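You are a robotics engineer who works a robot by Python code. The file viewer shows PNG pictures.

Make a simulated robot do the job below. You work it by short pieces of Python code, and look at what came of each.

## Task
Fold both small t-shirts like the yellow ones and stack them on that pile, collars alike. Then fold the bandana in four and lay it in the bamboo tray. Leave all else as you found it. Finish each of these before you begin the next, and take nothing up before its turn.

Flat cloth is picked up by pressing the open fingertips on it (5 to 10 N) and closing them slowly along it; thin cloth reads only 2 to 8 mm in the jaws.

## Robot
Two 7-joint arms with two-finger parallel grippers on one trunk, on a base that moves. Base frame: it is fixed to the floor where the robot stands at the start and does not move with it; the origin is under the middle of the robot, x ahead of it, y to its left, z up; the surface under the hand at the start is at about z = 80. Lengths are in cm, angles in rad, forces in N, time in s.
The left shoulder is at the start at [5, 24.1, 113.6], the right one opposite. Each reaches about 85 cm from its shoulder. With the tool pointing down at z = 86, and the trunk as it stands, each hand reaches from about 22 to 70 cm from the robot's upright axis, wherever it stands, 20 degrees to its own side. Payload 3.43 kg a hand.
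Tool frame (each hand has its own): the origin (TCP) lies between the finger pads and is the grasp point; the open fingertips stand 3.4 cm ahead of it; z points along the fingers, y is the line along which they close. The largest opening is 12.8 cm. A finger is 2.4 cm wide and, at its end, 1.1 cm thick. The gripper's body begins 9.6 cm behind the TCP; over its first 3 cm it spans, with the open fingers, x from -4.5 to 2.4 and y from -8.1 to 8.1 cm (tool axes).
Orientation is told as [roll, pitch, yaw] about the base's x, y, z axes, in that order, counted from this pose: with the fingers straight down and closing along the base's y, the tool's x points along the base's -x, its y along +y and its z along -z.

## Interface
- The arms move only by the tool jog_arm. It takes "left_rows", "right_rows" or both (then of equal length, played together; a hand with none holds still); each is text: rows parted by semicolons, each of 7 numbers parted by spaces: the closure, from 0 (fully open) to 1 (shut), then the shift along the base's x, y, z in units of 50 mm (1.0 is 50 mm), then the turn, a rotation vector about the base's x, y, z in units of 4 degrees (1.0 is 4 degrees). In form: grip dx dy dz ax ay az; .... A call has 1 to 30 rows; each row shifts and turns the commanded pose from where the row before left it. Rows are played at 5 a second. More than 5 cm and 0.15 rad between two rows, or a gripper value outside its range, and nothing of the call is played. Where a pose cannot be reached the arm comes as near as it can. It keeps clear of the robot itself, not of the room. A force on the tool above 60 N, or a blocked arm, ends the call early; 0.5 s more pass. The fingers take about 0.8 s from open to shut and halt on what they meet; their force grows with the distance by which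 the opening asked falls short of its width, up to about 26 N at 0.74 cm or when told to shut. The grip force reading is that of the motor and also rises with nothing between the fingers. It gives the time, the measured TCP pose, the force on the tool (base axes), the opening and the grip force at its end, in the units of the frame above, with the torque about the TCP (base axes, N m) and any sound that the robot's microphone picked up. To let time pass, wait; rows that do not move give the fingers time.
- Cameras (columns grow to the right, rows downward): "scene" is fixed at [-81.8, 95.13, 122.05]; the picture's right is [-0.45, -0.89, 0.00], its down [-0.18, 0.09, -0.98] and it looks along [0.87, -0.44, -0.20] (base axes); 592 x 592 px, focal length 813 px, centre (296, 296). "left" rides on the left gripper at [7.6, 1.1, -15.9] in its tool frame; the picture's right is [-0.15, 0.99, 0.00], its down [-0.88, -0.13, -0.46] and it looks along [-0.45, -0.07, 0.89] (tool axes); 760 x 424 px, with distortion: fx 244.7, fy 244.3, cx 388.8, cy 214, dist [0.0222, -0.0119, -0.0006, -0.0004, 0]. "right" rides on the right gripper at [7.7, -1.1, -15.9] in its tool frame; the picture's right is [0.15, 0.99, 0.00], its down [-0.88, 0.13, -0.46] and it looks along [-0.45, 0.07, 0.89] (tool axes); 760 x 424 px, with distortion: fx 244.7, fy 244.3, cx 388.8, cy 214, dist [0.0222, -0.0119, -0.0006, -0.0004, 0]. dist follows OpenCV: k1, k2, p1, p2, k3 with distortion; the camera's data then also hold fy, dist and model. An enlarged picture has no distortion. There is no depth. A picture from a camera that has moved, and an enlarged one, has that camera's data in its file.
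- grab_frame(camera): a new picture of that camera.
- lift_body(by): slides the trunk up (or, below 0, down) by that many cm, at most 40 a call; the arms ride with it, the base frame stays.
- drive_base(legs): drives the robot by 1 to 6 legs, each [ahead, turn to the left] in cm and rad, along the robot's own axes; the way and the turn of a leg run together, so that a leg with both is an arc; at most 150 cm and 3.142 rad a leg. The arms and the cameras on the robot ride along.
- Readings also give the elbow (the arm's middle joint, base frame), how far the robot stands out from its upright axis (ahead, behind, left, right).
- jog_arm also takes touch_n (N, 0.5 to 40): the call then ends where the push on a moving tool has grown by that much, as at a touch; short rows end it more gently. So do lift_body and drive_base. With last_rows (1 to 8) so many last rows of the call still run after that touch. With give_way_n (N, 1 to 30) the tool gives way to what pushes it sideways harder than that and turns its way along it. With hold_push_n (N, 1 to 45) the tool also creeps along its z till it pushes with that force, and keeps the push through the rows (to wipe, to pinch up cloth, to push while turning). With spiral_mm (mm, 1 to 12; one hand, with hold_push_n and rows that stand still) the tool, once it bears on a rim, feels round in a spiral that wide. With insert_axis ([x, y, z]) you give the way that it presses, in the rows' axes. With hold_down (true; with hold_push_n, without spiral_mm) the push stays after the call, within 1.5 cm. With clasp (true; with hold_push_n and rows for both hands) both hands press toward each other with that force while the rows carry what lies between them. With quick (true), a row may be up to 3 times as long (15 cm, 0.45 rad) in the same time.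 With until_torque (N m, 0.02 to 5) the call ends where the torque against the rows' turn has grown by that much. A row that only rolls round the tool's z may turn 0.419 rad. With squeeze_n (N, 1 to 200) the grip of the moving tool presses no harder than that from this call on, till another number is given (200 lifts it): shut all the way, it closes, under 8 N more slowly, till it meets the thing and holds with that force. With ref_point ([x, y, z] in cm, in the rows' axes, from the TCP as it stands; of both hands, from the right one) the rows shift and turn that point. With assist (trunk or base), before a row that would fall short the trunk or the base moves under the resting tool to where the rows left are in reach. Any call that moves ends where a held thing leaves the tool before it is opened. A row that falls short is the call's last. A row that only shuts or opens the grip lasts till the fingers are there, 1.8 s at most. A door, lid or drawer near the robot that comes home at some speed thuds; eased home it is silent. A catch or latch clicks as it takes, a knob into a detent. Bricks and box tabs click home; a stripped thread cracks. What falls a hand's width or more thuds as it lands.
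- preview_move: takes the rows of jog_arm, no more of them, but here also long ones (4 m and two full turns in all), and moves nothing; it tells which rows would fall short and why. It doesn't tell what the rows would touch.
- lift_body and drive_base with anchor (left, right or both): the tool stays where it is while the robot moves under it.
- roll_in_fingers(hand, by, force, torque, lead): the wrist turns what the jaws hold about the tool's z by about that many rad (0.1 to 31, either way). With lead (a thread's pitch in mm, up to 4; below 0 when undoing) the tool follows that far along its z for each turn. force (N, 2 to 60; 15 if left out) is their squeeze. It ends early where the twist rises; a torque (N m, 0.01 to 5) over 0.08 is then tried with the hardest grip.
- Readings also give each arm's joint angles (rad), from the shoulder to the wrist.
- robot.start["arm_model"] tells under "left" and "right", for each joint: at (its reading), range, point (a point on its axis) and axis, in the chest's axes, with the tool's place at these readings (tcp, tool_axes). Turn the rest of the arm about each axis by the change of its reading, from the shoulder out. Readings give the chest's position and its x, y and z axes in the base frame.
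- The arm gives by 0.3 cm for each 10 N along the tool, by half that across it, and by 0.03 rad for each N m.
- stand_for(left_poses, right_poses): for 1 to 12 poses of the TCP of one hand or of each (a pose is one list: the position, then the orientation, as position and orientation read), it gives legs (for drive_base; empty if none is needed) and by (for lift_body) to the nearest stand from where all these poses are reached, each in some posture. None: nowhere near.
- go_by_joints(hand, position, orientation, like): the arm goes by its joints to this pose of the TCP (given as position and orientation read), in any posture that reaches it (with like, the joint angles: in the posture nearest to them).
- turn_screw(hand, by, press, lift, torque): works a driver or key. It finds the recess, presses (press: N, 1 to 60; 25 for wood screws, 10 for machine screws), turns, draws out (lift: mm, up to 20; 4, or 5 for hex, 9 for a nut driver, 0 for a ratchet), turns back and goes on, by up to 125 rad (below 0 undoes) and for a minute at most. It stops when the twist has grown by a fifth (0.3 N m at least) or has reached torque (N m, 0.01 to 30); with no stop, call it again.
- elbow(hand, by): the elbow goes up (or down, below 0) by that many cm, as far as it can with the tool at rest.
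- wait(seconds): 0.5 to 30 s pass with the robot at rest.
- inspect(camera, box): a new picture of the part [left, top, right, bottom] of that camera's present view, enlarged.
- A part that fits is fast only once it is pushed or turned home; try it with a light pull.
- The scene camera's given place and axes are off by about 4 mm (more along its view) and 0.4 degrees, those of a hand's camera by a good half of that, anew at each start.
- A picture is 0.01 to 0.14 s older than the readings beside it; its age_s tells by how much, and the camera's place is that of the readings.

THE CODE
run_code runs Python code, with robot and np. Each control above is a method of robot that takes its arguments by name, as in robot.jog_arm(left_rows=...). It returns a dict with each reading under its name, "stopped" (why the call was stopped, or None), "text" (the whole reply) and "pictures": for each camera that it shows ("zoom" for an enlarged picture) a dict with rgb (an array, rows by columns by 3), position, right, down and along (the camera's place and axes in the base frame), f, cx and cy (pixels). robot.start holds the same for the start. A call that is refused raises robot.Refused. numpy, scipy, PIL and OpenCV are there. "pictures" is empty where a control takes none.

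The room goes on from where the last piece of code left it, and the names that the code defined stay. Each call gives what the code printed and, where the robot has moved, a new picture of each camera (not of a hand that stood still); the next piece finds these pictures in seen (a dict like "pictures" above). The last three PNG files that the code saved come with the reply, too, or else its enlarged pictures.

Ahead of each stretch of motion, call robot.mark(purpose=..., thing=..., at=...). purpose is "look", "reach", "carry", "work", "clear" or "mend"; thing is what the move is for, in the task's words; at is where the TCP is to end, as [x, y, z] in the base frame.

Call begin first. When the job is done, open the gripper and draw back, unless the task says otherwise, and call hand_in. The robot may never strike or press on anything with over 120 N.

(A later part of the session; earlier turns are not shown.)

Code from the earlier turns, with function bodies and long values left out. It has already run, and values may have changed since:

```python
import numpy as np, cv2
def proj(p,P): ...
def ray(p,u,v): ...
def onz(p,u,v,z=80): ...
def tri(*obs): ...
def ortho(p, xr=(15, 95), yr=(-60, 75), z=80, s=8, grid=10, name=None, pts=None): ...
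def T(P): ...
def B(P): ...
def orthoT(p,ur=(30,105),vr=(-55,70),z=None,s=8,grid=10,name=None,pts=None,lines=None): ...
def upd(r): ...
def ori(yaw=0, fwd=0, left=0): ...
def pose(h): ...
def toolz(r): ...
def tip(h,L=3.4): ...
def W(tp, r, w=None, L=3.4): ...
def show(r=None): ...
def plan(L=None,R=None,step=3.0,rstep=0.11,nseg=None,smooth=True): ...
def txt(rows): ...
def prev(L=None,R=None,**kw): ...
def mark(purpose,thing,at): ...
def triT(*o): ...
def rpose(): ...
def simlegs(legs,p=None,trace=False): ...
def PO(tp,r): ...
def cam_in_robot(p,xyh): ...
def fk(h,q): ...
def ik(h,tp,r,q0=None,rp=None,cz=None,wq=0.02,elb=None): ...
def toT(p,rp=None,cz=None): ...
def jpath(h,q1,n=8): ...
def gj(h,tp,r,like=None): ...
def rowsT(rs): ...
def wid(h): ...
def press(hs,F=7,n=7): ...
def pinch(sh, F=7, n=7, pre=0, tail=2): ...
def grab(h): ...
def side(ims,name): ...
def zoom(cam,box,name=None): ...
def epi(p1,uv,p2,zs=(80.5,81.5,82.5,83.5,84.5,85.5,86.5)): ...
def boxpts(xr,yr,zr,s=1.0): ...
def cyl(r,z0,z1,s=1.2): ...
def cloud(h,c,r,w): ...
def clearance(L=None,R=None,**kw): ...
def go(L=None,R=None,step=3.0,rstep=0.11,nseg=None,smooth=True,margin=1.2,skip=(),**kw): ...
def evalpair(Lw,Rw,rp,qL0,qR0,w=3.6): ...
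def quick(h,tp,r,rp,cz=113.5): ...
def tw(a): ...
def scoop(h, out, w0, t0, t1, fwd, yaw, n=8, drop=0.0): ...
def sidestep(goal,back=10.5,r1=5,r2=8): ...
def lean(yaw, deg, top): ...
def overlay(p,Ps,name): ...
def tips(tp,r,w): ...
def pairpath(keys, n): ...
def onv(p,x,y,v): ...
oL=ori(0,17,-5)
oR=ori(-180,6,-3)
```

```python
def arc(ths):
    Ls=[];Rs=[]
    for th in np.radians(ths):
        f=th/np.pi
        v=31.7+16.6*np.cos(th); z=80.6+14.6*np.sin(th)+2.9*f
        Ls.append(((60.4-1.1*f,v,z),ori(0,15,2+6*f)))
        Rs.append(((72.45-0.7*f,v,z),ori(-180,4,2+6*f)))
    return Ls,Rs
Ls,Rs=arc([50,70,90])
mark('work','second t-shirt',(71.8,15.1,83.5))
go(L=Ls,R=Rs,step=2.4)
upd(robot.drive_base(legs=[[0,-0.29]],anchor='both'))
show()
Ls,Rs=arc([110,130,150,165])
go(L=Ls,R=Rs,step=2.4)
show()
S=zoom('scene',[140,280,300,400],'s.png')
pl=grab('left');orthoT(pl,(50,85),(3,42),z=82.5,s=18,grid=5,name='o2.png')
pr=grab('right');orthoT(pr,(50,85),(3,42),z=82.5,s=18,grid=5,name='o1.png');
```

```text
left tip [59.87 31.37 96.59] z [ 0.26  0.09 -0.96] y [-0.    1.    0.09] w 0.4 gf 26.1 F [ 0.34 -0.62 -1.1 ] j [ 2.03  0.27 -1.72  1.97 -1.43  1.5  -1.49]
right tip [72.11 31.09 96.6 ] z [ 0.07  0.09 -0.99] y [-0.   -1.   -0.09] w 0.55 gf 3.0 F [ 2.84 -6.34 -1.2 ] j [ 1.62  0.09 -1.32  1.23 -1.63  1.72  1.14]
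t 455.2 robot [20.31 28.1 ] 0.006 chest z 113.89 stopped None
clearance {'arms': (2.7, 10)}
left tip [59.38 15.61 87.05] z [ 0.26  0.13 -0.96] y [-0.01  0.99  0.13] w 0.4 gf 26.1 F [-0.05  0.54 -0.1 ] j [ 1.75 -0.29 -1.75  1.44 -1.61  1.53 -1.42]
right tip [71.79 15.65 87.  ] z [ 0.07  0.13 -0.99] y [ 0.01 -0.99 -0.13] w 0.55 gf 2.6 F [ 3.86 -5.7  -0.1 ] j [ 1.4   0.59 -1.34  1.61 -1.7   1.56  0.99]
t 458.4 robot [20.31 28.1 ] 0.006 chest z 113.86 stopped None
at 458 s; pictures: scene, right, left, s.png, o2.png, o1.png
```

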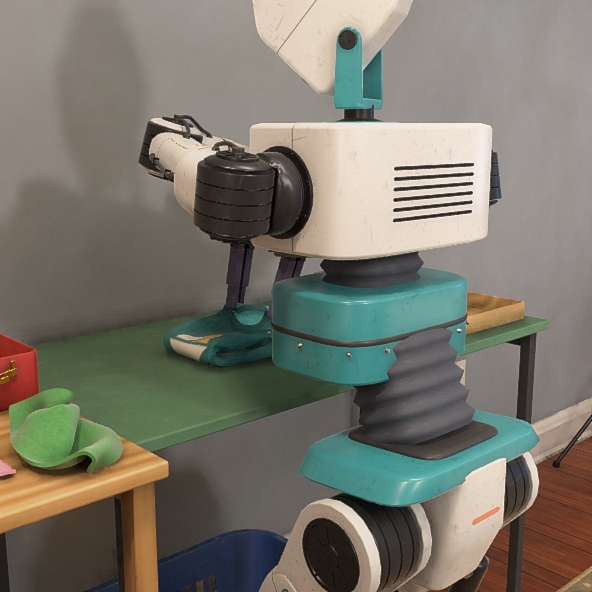

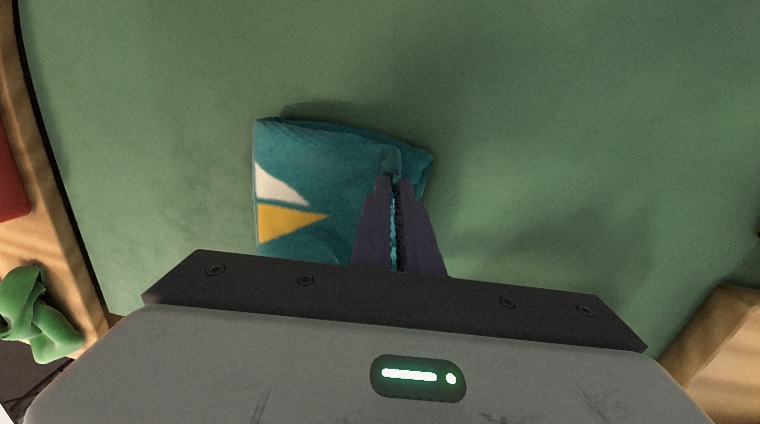

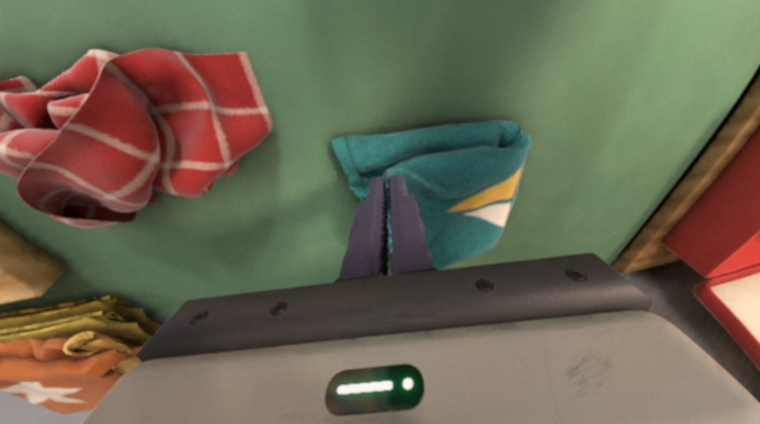

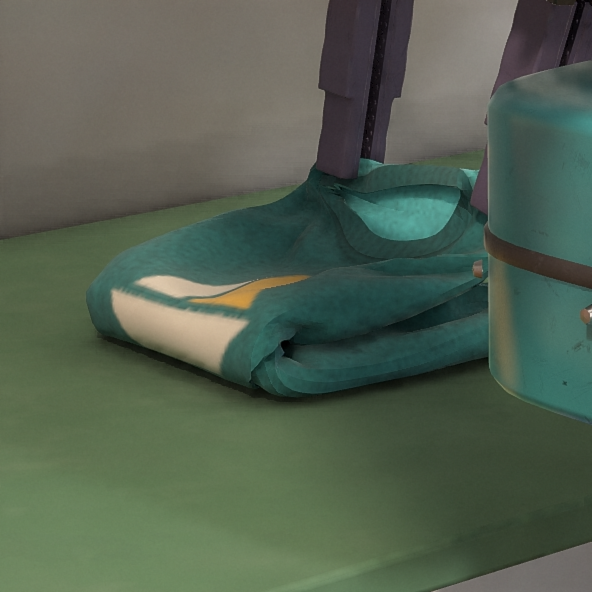

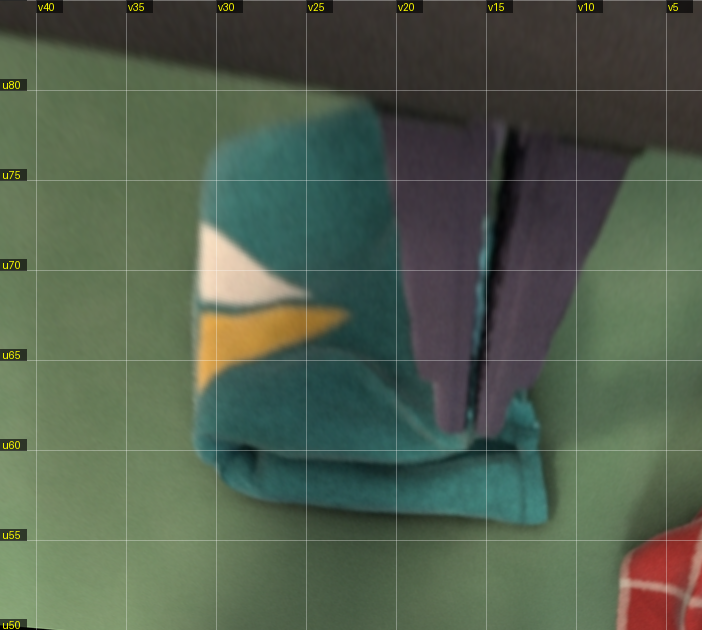

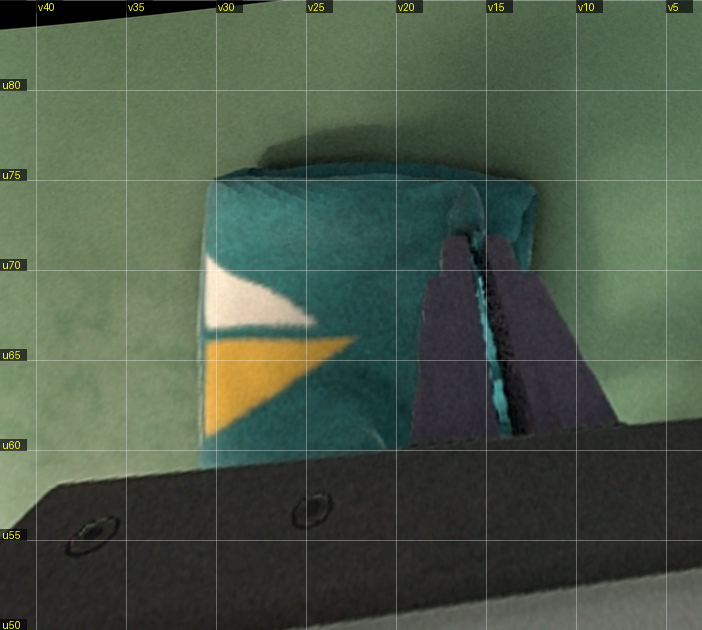

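```python
go(L=[((59.2,14.7,83.7),ori(0,15,0))],R=[((71.7,14.7,83.7),ori(-180,4,6))],step=1.3)
mark('clear','second t-shirt',(71.7,11.7,84.5))
go(L=[((59.2,14.4,83.5),ori(0,15,-2),1.4),((59.2,13.4,83.4),ori(0,15,-5),2.2),((59.2,11.6,83.9),ori(0,15,-10),2.4),((59.3,11.5,88),ori(0,15,-12),2.6)],
   R=[((71.7,14.4,83.5),ori(-180,4,5),1.4),((71.7,13.4,83.4),ori(-180,4,3),2.2),((71.7,11.6,83.9),ori(-180,4,0),2.4),((72.2,11,88),ori(-180,3,0),2.6)],step=1.1,smooth=False)
show()
S=zoom('scene',[140,280,300,400],'s.png')
pl=grab('left');orthoT(pl,(50,85),(3,42),z=83,s=18,grid=5,name='o2.png')
pr=grab('right');orthoT(pr,(50,85),(3,42),z=83,s=18,grid=5,name='o1.png');
```

```text
clearance {'arms': (3.2, 0)}
left tip [59.27 11.51 87.99] z [ 0.26 -0.2  -0.95] y [ 0.02  0.98 -0.2 ] w 2.71 gf 0.0 F [-0.45  0.24 -2.3 ] j [ 1.71 -0.12 -1.7   1.64 -1.75  1.28 -1.33]
right tip [72.26 11.04 88.01] z [ 0.05 -0.   -1.  ] y [ 0.01 -1.    0.  ] w 2.54 gf 0.0 F [ 3.58 -6.66 -2.8 ] j [ 1.45  0.6  -1.37  1.57 -1.71  1.68  0.94]
t 461.9 robot [20.31 28.1 ] 0.006 chest z 113.86 stopped None
at 462 s; pictures: scene, right, left, s.png, o2.png, o1.png
```

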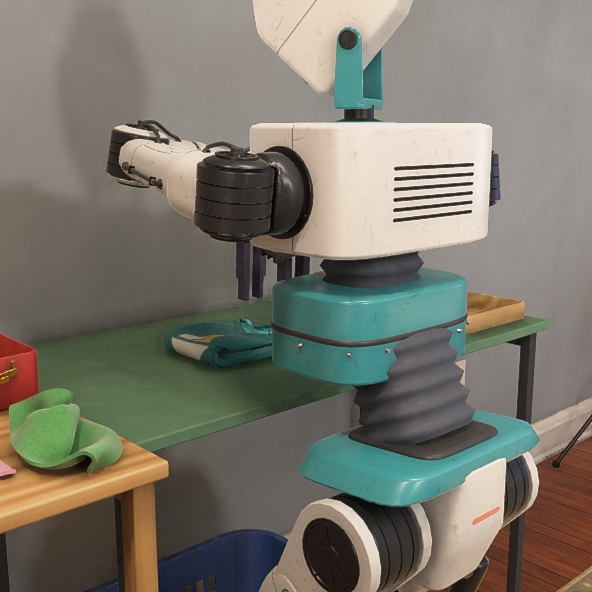

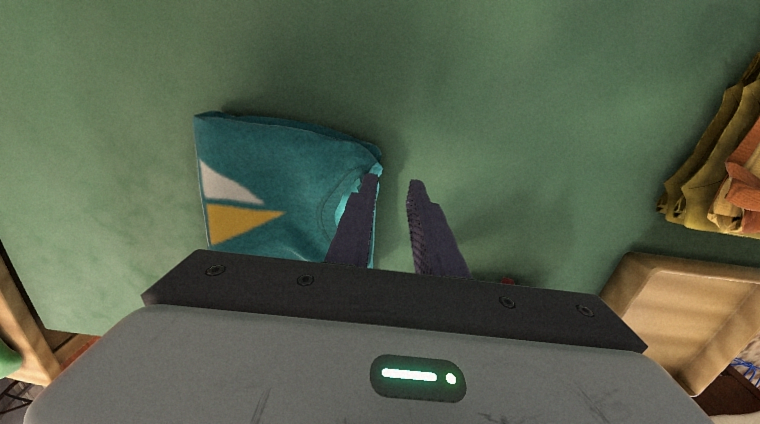

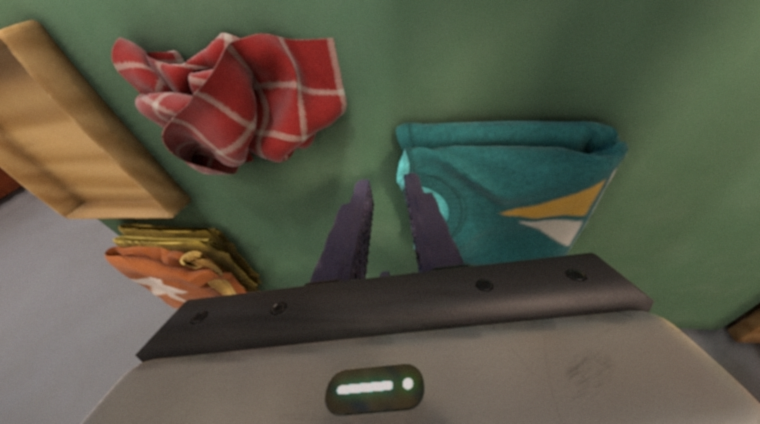

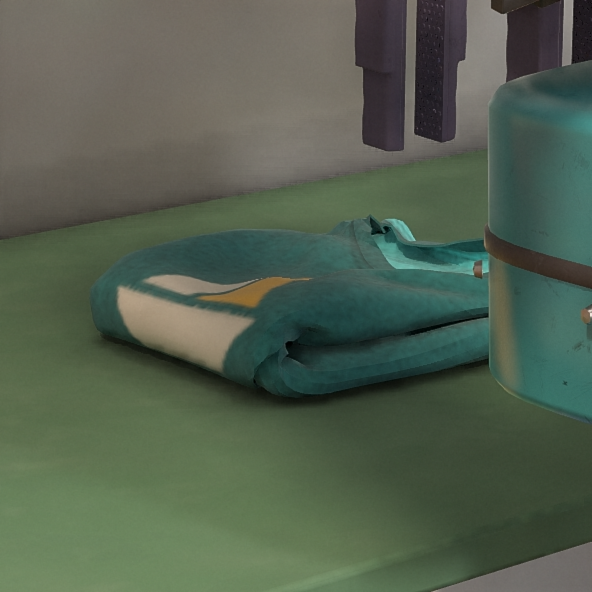

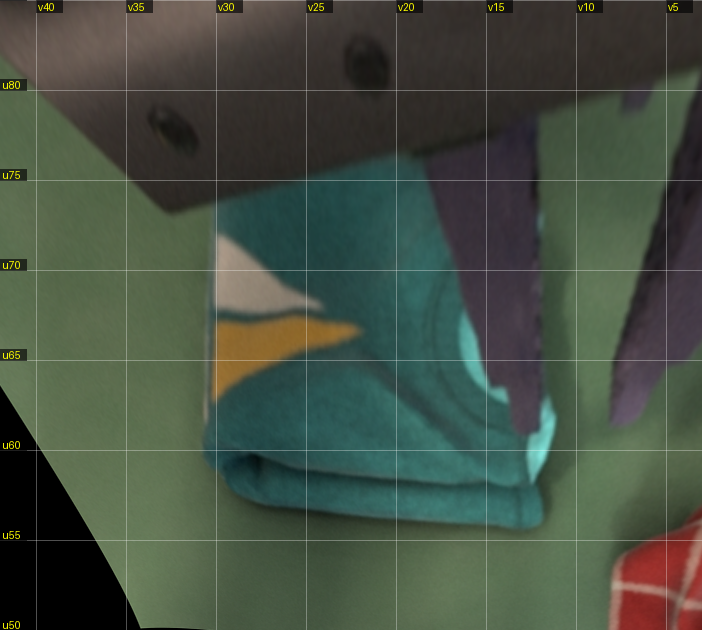

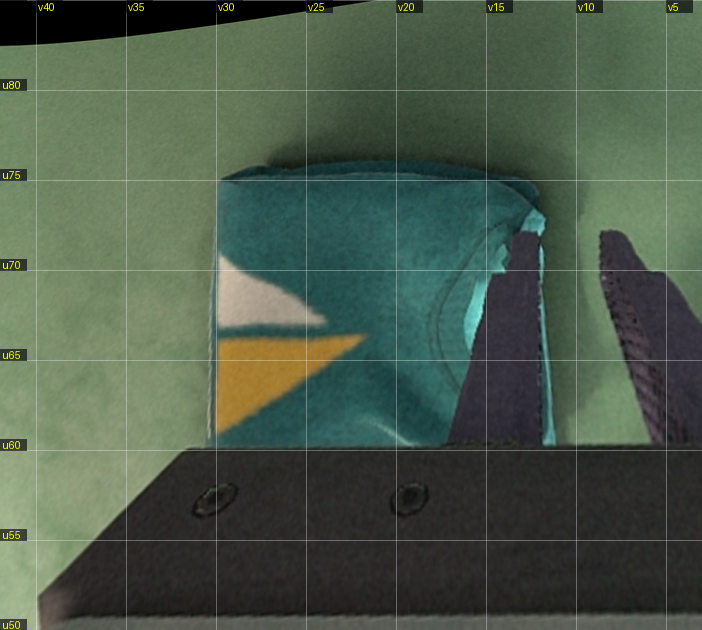

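```python
mark('reach','second t-shirt',(66.4,21.2,85.5))
def sw(yaw,deg=3.0):
    # collar-side finger lower; collar direction turns with the hand (-v at yaw 180)
    a=np.radians(yaw-180-90)
    return lean(yaw,deg,(np.cos(a),np.sin(a)))
go(L=[((60.5,16,93),ori(45,8,-8),5),((63.5,21,94),ori(100,3,-4),8),((66,21.4,91),ori(150,0,0),9.5),((66.4,21.2,85.6),sw(180),9.5)],
   R=[((75,3,94),ori(-180,6,0),3),((77,-4,97),ori(-180,8,0),4),((77,-6,98),ori(-180,8,0),5),((77,-6,98),ori(-180,8,0),5.6)],step=2.6,rstep=0.14)
show()
S=zoom('scene',[140,280,300,400],'s.png')
```

```text
clearance {'hands': (2.6, 4)}
left tip [66.44 21.24 85.51] z [-0.    0.06 -1.  ] y [ 0.   -1.   -0.06] w 9.58 gf 0.2 F [-1.69 -2.95  1.3 ] j [ 1.67 -0.09 -1.75  1.21 -1.43  1.49  1.28]
right tip [77.03 -6.02 97.99] z [ 0.14 -0.   -0.99] y [-0.01 -1.    0.  ] w 5.65 gf 0.1 F [ 4.37 -5.75 -1.6 ] j [ 1.61  0.85 -1.28  1.35 -1.69  1.77  0.49]
t 467.1 robot [20.31 28.1 ] 0.006 chest z 113.86 stopped None
at 467 s; pictures: scene, right, left, s.png
```

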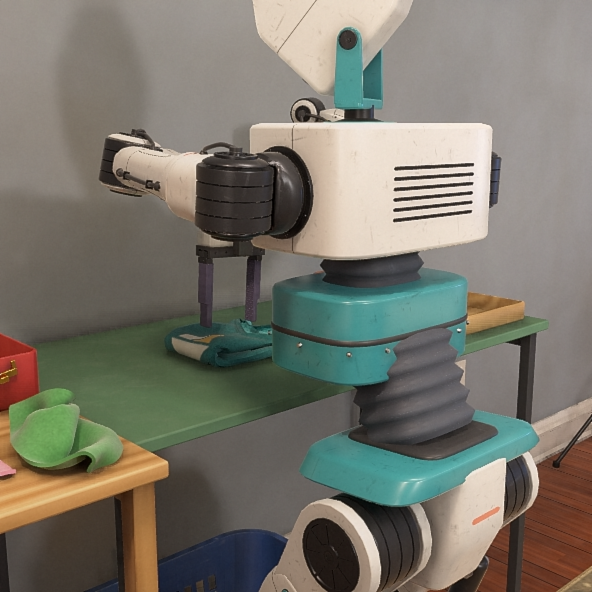

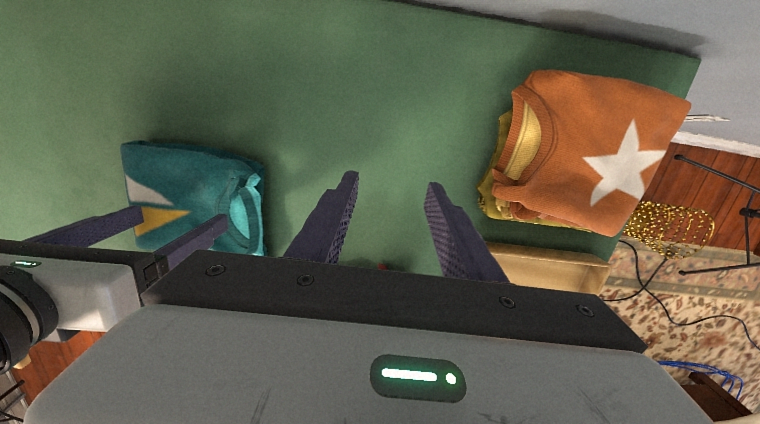

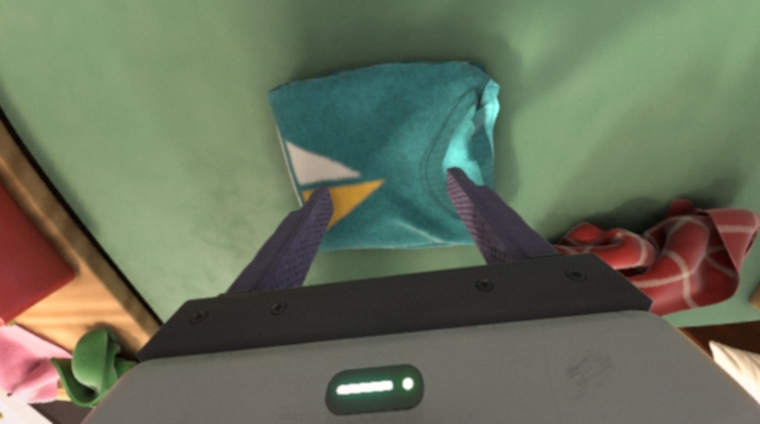

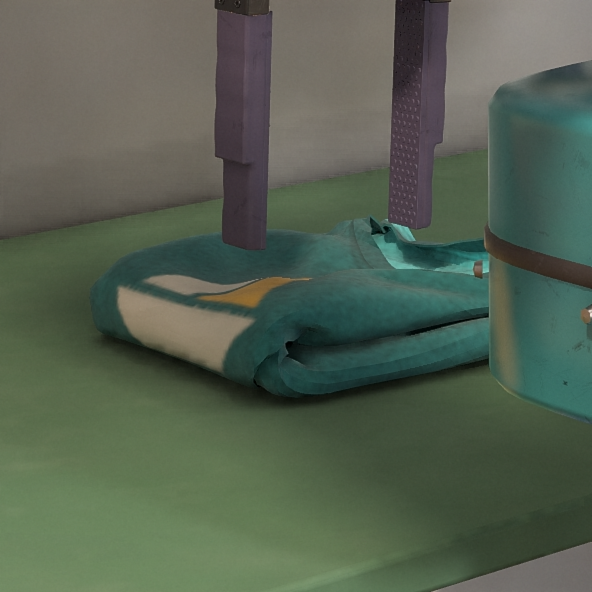

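```python
Rpile=zoom('right',[460,40,720,260],'r.png')
mark('work','second t-shirt',(66.4,21.2,81.8))
go(L=[((66.4,21.2,82.6),sw(180),9.5)],step=1.0)
press(['left'],F=5,n=7)
show()
z0=tip('left')[2]
go(L=[((66.4,21.2,z0),sw(y),9.5) for y in (150,120,90,60,30,0)],rstep=0.1,smooth=False,hold_push_n=5)
show()
S=zoom('scene',[140,280,300,400],'s.png')
```

```text
left tip [66.38 21.2  82.02] z [ 0.    0.05 -1.  ] y [-0.   -1.   -0.05] w 9.47 gf 0.0 F [-0.59 -3.47  0.8 ] j [ 1.61 -0.09 -1.79  1.2  -1.47  1.43  1.28]
right tip [77.01 -6.03 97.99] z [ 0.14 -0.   -0.99] y [-0.01 -1.    0.  ] w 5.65 gf 0.0 F [ 4.18 -5.69 -1.6 ] j [ 1.61  0.85 -1.28  1.35 -1.69  1.77  0.49]
t 470.2 robot [20.31 28.09] 0.006 chest z 113.86 stopped None
left tip [66.34 21.25 80.87] z [ 0.   -0.05 -1.  ] y [-0.    1.   -0.05] w 9.45 gf 0.1 F [-2.28  0.77  6.9 ] j [ 1.55  0.   -1.74  1.3  -1.54  1.35 -1.85]
right tip [76.96 -6.02 98.05] z [ 0.14 -0.   -0.99] y [-0.01 -1.    0.  ] w 5.65 gf 0.0 F [ 4.78 -5.76 -1.5 ] j [ 1.61  0.85 -1.28  1.35 -1.69  1.77  0.49]
t 478.5 robot [20.31 28.1 ] 0.006 chest z 113.86 stopped None
at 479 s; pictures: scene, left, r.png, s.png
```

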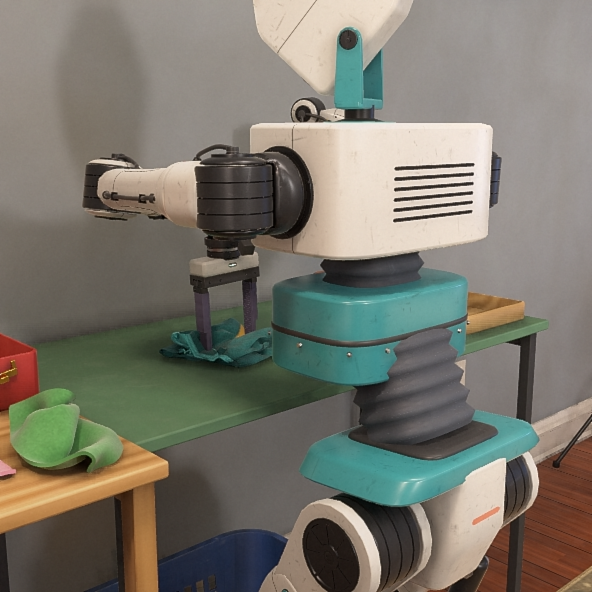

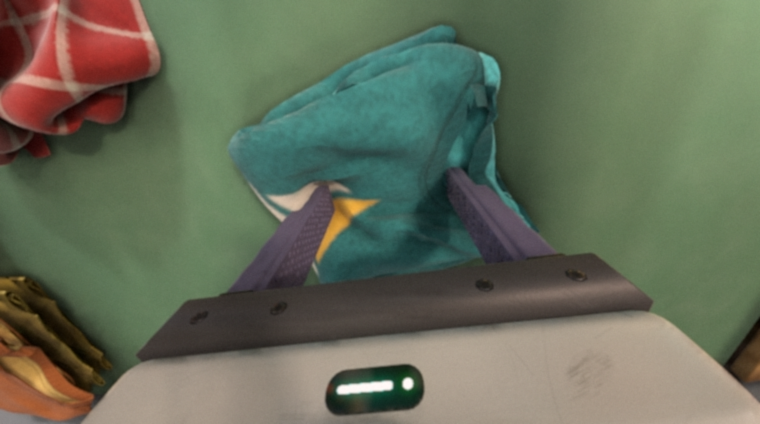

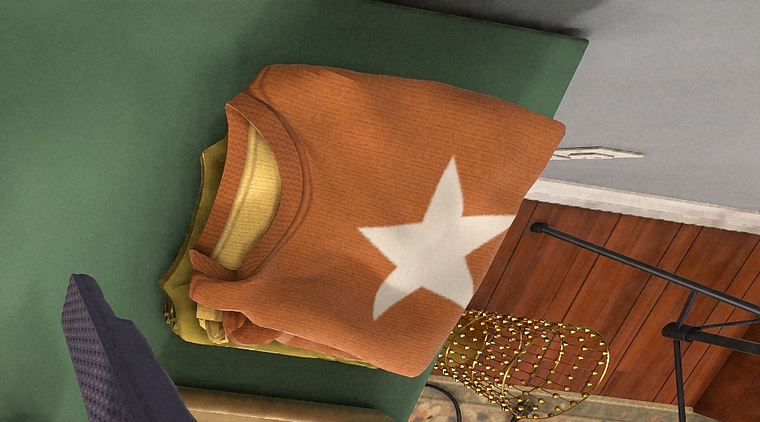

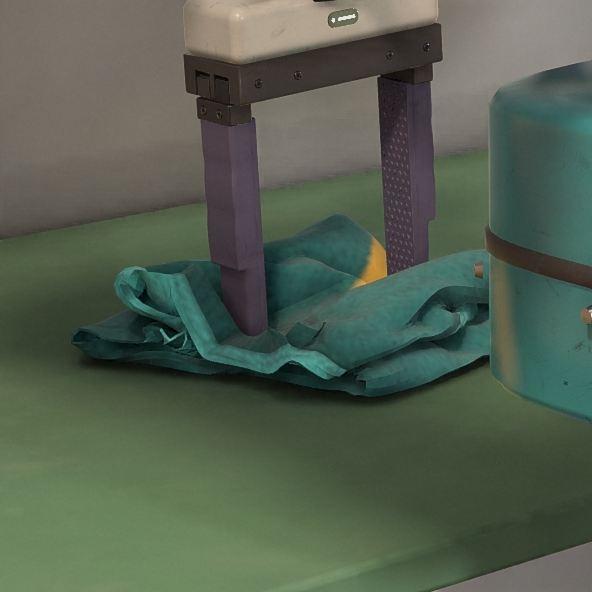

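```python
pl=grab('left');a=orthoT(pl,(50,85),(3,42),z=82.5,s=18,grid=5,name='o2.png')
Rz=zoom('right',[60,90,320,290],'r.png');b=orthoT(Rz,(50,85),(3,42),z=82.5,s=18,grid=5,name='o1.png')
```

```text
at 479 s; pictures: o2.png, r.png, o1.png
```

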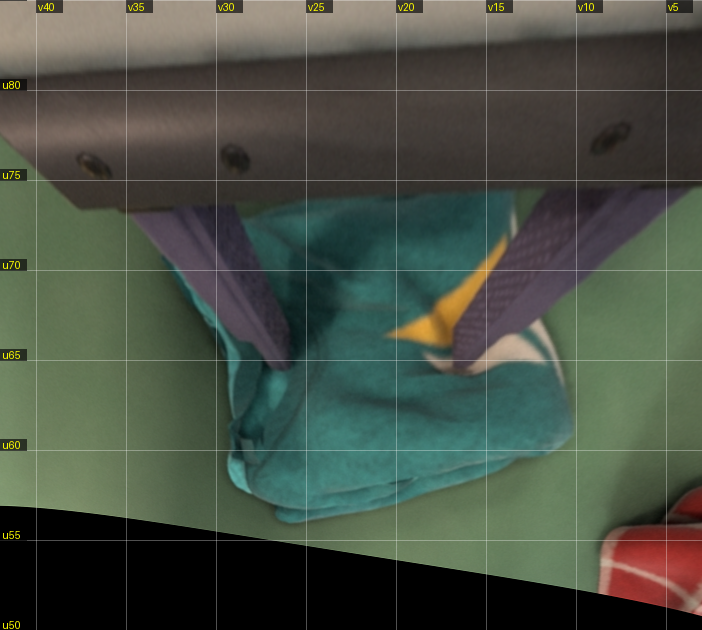

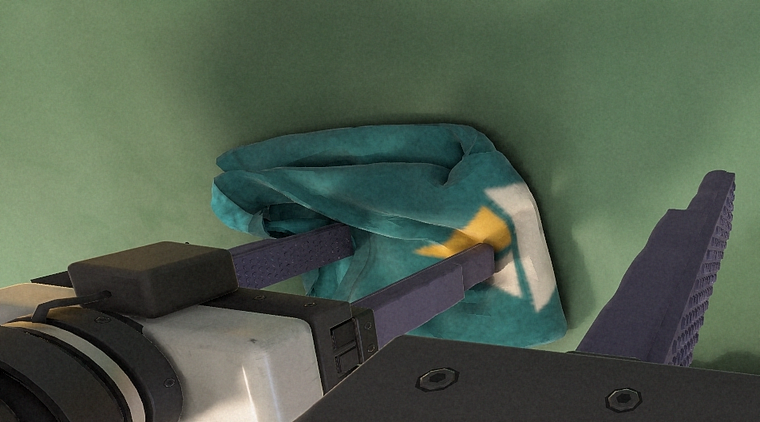

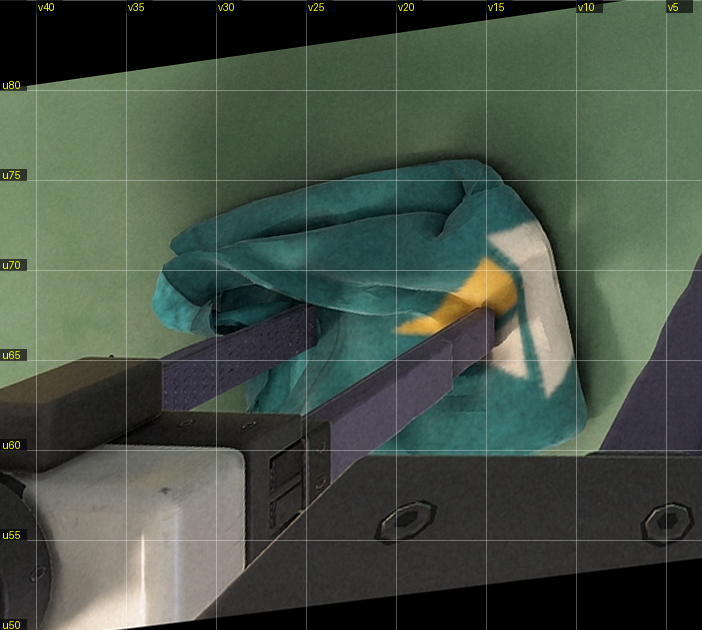

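```python
mark('reach','second t-shirt',(58.5,28,90))
go(L=[((66.2,21.4,86),ori(2,3,-3),9.3),((62,25,90.5),ori(8,10,-5),7),((57.5,28.5,91),ori(12,15,-6),5.6)],
   R=[((77.5,0,98),ori(-178,7,0),5.6),((77.5,12,97),ori(-172,5,-3),5.6),((75,29,92),ori(-167,3,-6),5.6)],step=2.7)
show()
S=zoom('scene',[140,280,300,400],'s.png')
pl=grab('left');orthoT(pl,(50,85),(3,42),z=83,s=18,grid=5,name='o2.png')
pr=grab('right');orthoT(pr,(50,85),(3,42),z=83,s=18,grid=5,name='o1.png');
```

```text
left tip [57.54 28.48 90.79] z [ 0.25 -0.11 -0.96] y [-0.18  0.97 -0.16] w 5.75 gf 0.1 F [ 0.16 -1.61 -1.3 ] j [ 1.79  0.35 -1.67  2.13 -1.68  1.39 -1.14]
right tip [75.01 29.02 91.97] z [ 0.05 -0.1  -0.99] y [ 0.22 -0.97  0.11] w 5.65 gf 0.0 F [ 4.04 -6.17 -1.4 ] j [ 1.59 -0.05 -1.42  0.96 -1.74  1.77  0.77]
t 482.3 robot [20.31 28.09] 0.006 chest z 113.86 stopped None
at 482 s; pictures: scene, right, left, s.png, o2.png, o1.png
```

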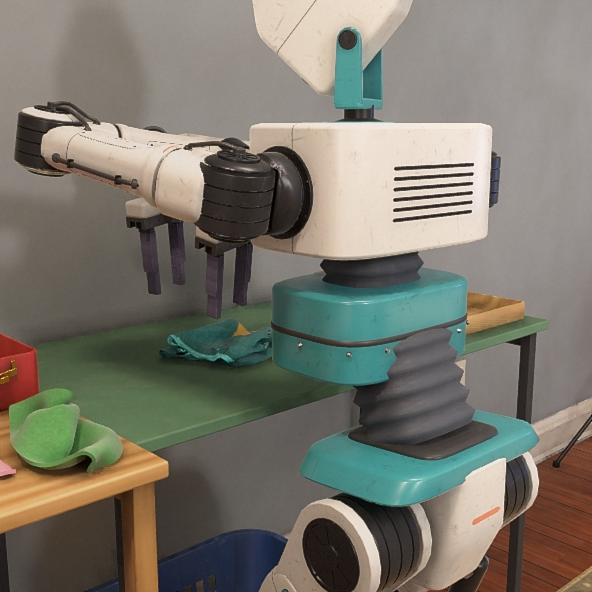

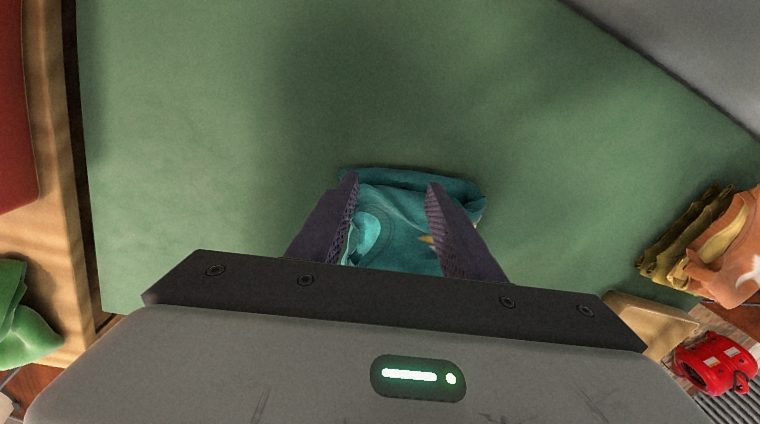

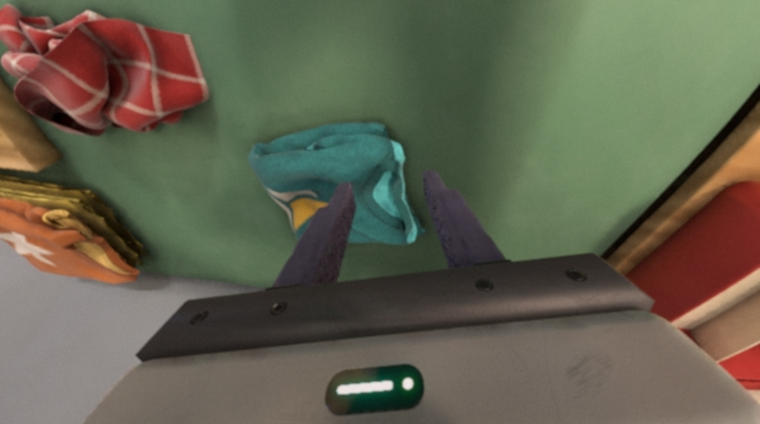

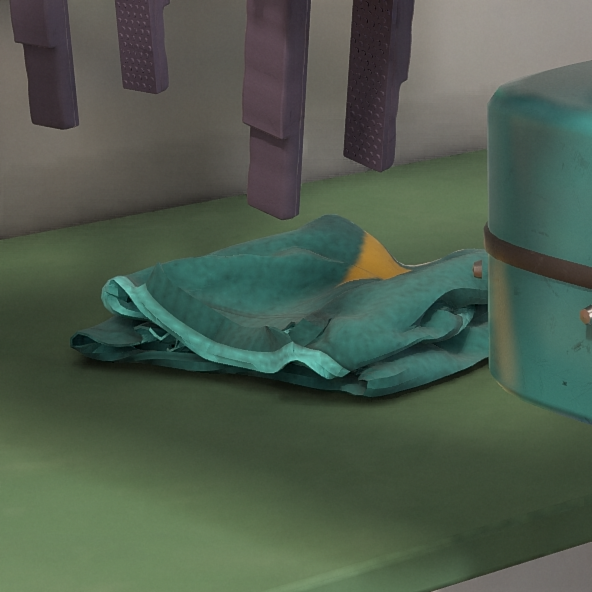

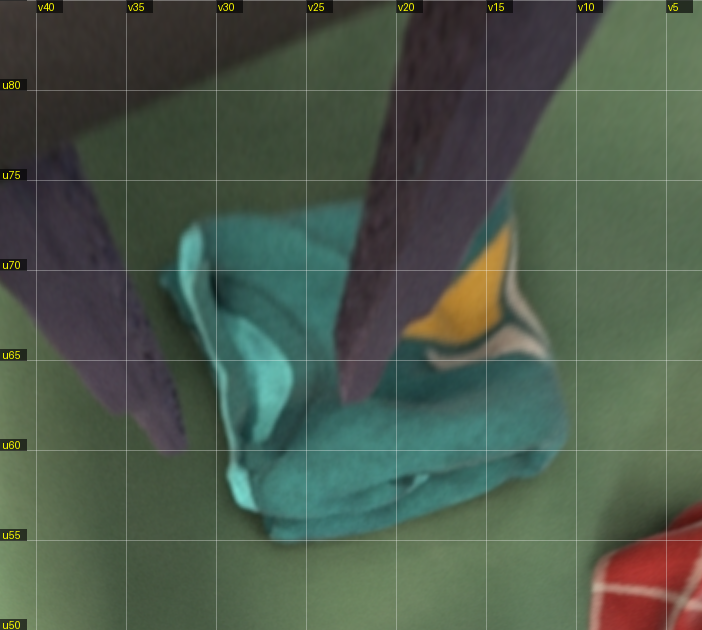

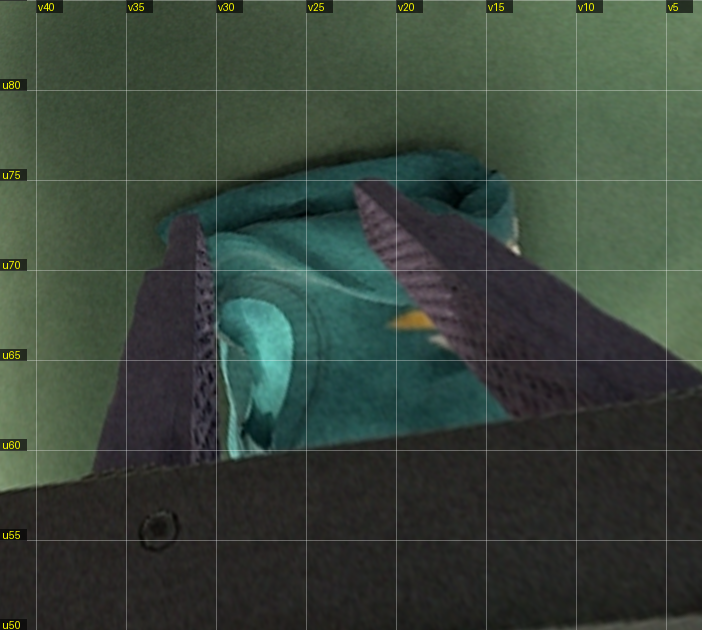

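```python
Lz=zoom('left',[240,110,460,260],'l.png');Rz=zoom('right',[320,150,500,280],'r.png');S=zoom('scene',[150,305,260,385],'s.png')
```

```text
at 482 s; pictures: l.png, r.png, s.png
```

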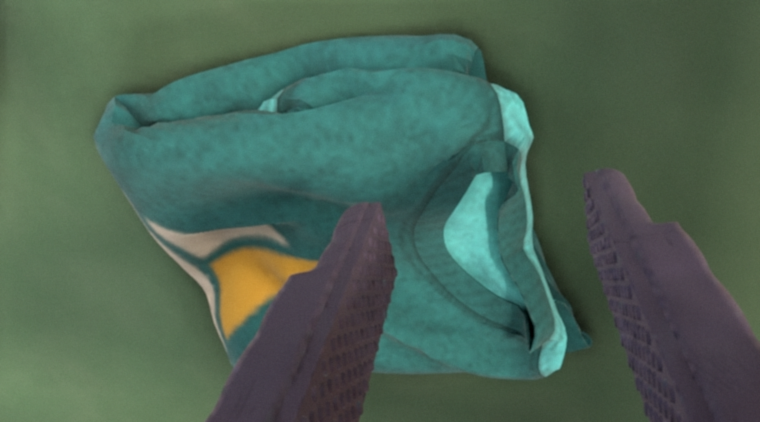

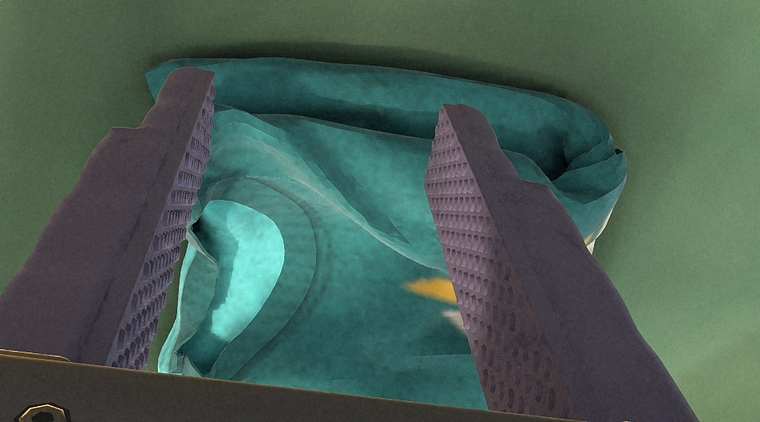

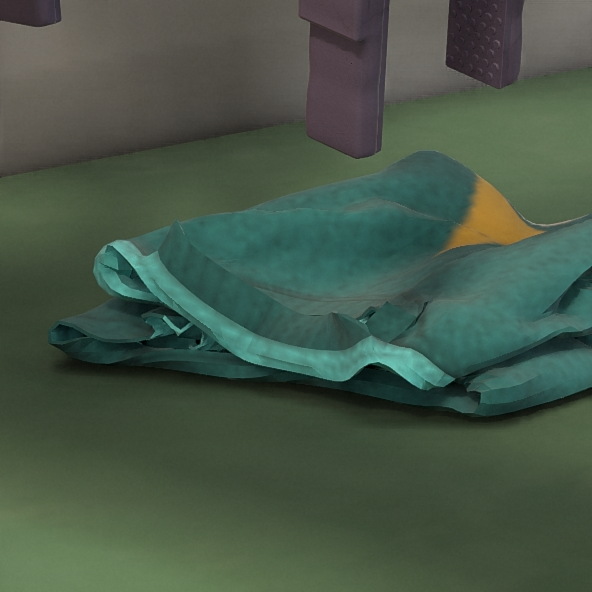

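```python
print('hem far',triT((Lz,590,343),(Rz,146,73),(S,50,337)))
print('hem near',triT((Lz,482,50),(S,470,392)))
print('top near',triT((Lz,495,86),(S,452,380)))
print('top near2',triT((Lz,533,135),(S,372,340)))
print('top far',triT((Lz,548,374),(S,108,247)))
print('hem mid',np.round(T(onz(S,300,383,80.7)),1),np.round(T(onz(S,150,368,80.9)),1),np.round(T(onz(S,420,405,80.6)),1))
print('collar front',triT((Lz,443,238),(Rz,285,255)))
print(scoop('left',(0,1),5.6,6,11,17,0)[:3], len(scoop('left',(0,1),5.6,6,11,17,0)))
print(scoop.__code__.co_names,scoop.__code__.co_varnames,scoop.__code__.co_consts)
```

```text
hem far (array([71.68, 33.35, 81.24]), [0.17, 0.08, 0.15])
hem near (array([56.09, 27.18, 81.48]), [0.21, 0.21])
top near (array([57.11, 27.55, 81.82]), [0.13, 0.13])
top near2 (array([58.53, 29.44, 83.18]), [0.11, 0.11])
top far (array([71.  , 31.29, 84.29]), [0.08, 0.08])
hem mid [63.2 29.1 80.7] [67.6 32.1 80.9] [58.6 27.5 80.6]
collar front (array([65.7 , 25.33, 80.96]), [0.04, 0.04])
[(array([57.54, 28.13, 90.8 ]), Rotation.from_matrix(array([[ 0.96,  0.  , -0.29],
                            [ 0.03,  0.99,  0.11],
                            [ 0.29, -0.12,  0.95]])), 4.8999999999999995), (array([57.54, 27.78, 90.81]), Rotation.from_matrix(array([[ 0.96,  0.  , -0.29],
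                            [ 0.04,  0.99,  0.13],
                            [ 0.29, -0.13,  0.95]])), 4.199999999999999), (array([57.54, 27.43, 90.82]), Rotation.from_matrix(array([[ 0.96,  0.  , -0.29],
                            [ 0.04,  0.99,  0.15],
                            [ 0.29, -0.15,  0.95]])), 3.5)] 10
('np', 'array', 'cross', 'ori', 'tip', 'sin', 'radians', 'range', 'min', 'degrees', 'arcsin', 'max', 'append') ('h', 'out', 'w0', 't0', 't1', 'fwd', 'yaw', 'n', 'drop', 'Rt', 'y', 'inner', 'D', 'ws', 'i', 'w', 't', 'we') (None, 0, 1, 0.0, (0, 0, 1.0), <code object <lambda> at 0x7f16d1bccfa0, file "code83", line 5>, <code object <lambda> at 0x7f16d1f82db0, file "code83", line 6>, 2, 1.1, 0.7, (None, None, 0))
at 482 s; pictures: none, as the robot has not moved
```

```python
out=(-np.sin(np.radians(15)),np.cos(np.radians(15)))
oL=scoop('left',out,5.6,6,6,17,15)[0][1]; oR=scoop('right',out,5.6,6,6,4,-165)[0][1]
for o in (oL,oR): print(np.round(toolz(o),2), np.round(o.as_matrix(),2))
w=scoop('right',out,5.6,6,11,4,-165); print([ (np.round(x[0],2),round(x[2],1)) for x in w[:8]], tip('right'))
mark('reach','second t-shirt',(70.6,30.8,80.7))
go(L=[((58.9,27.8,85.5),oL,5.6)],R=[((70.7,30.9,86.3),oR,5.6)],step=2.0)
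show()
Lz=zoom('left',[270,100,490,250],'l.png');Rz=zoom('right',[300,110,500,260],'r.png');S=zoom('scene',[150,295,260,385],'s.png')
```

```text
[ 0.32 -0.1  -0.94] [[ 0.92 -0.24 -0.32]
 [ 0.29  0.95  0.1 ]
 [ 0.28 -0.18  0.94]]
[ 0.1  -0.1  -0.99] [[-0.96  0.26 -0.1 ]
 [-0.27 -0.96  0.1 ]
 [-0.07  0.12  0.99]]
[(array([75.1 , 28.68, 91.98]), 4.9), (array([75.2 , 28.35, 91.99]), 4.2), (array([75.29, 28.01, 92.  ]), 3.5), (array([75.38, 27.66, 92.01]), 2.8), (array([75.47, 27.33, 92.06]), 2.1), (array([75.56, 27.  , 92.13]), 1.4), (array([75.65, 26.67, 92.2 ]), 0.7), (array([75.65, 26.67, 92.2 ]), 0.0)] [75.01 29.02 91.97]
clearance {'arms': (3.2, 3)}
left tip [58.88 27.86 85.4 ] z [ 0.32 -0.1  -0.94] y [-0.25  0.95 -0.18] w 5.75 gf 0.1 F [ 0.3 -0.4  0.9] j [ 1.71  0.29 -1.8   2.12 -1.9   1.34 -0.97]
right tip [70.75 30.91 86.33] z [ 0.1  -0.1  -0.99] y [ 0.26 -0.96  0.13] w 5.65 gf 0.0 F [ 4.93 -7.05  0.  ] j [ 1.49  0.   -1.48  1.25 -1.81  1.69  0.96]
t 483.5 robot [20.31 28.1 ] 0.006 chest z 113.95 stopped None
at 483 s; pictures: scene, right, left, l.png, r.png, s.png
```

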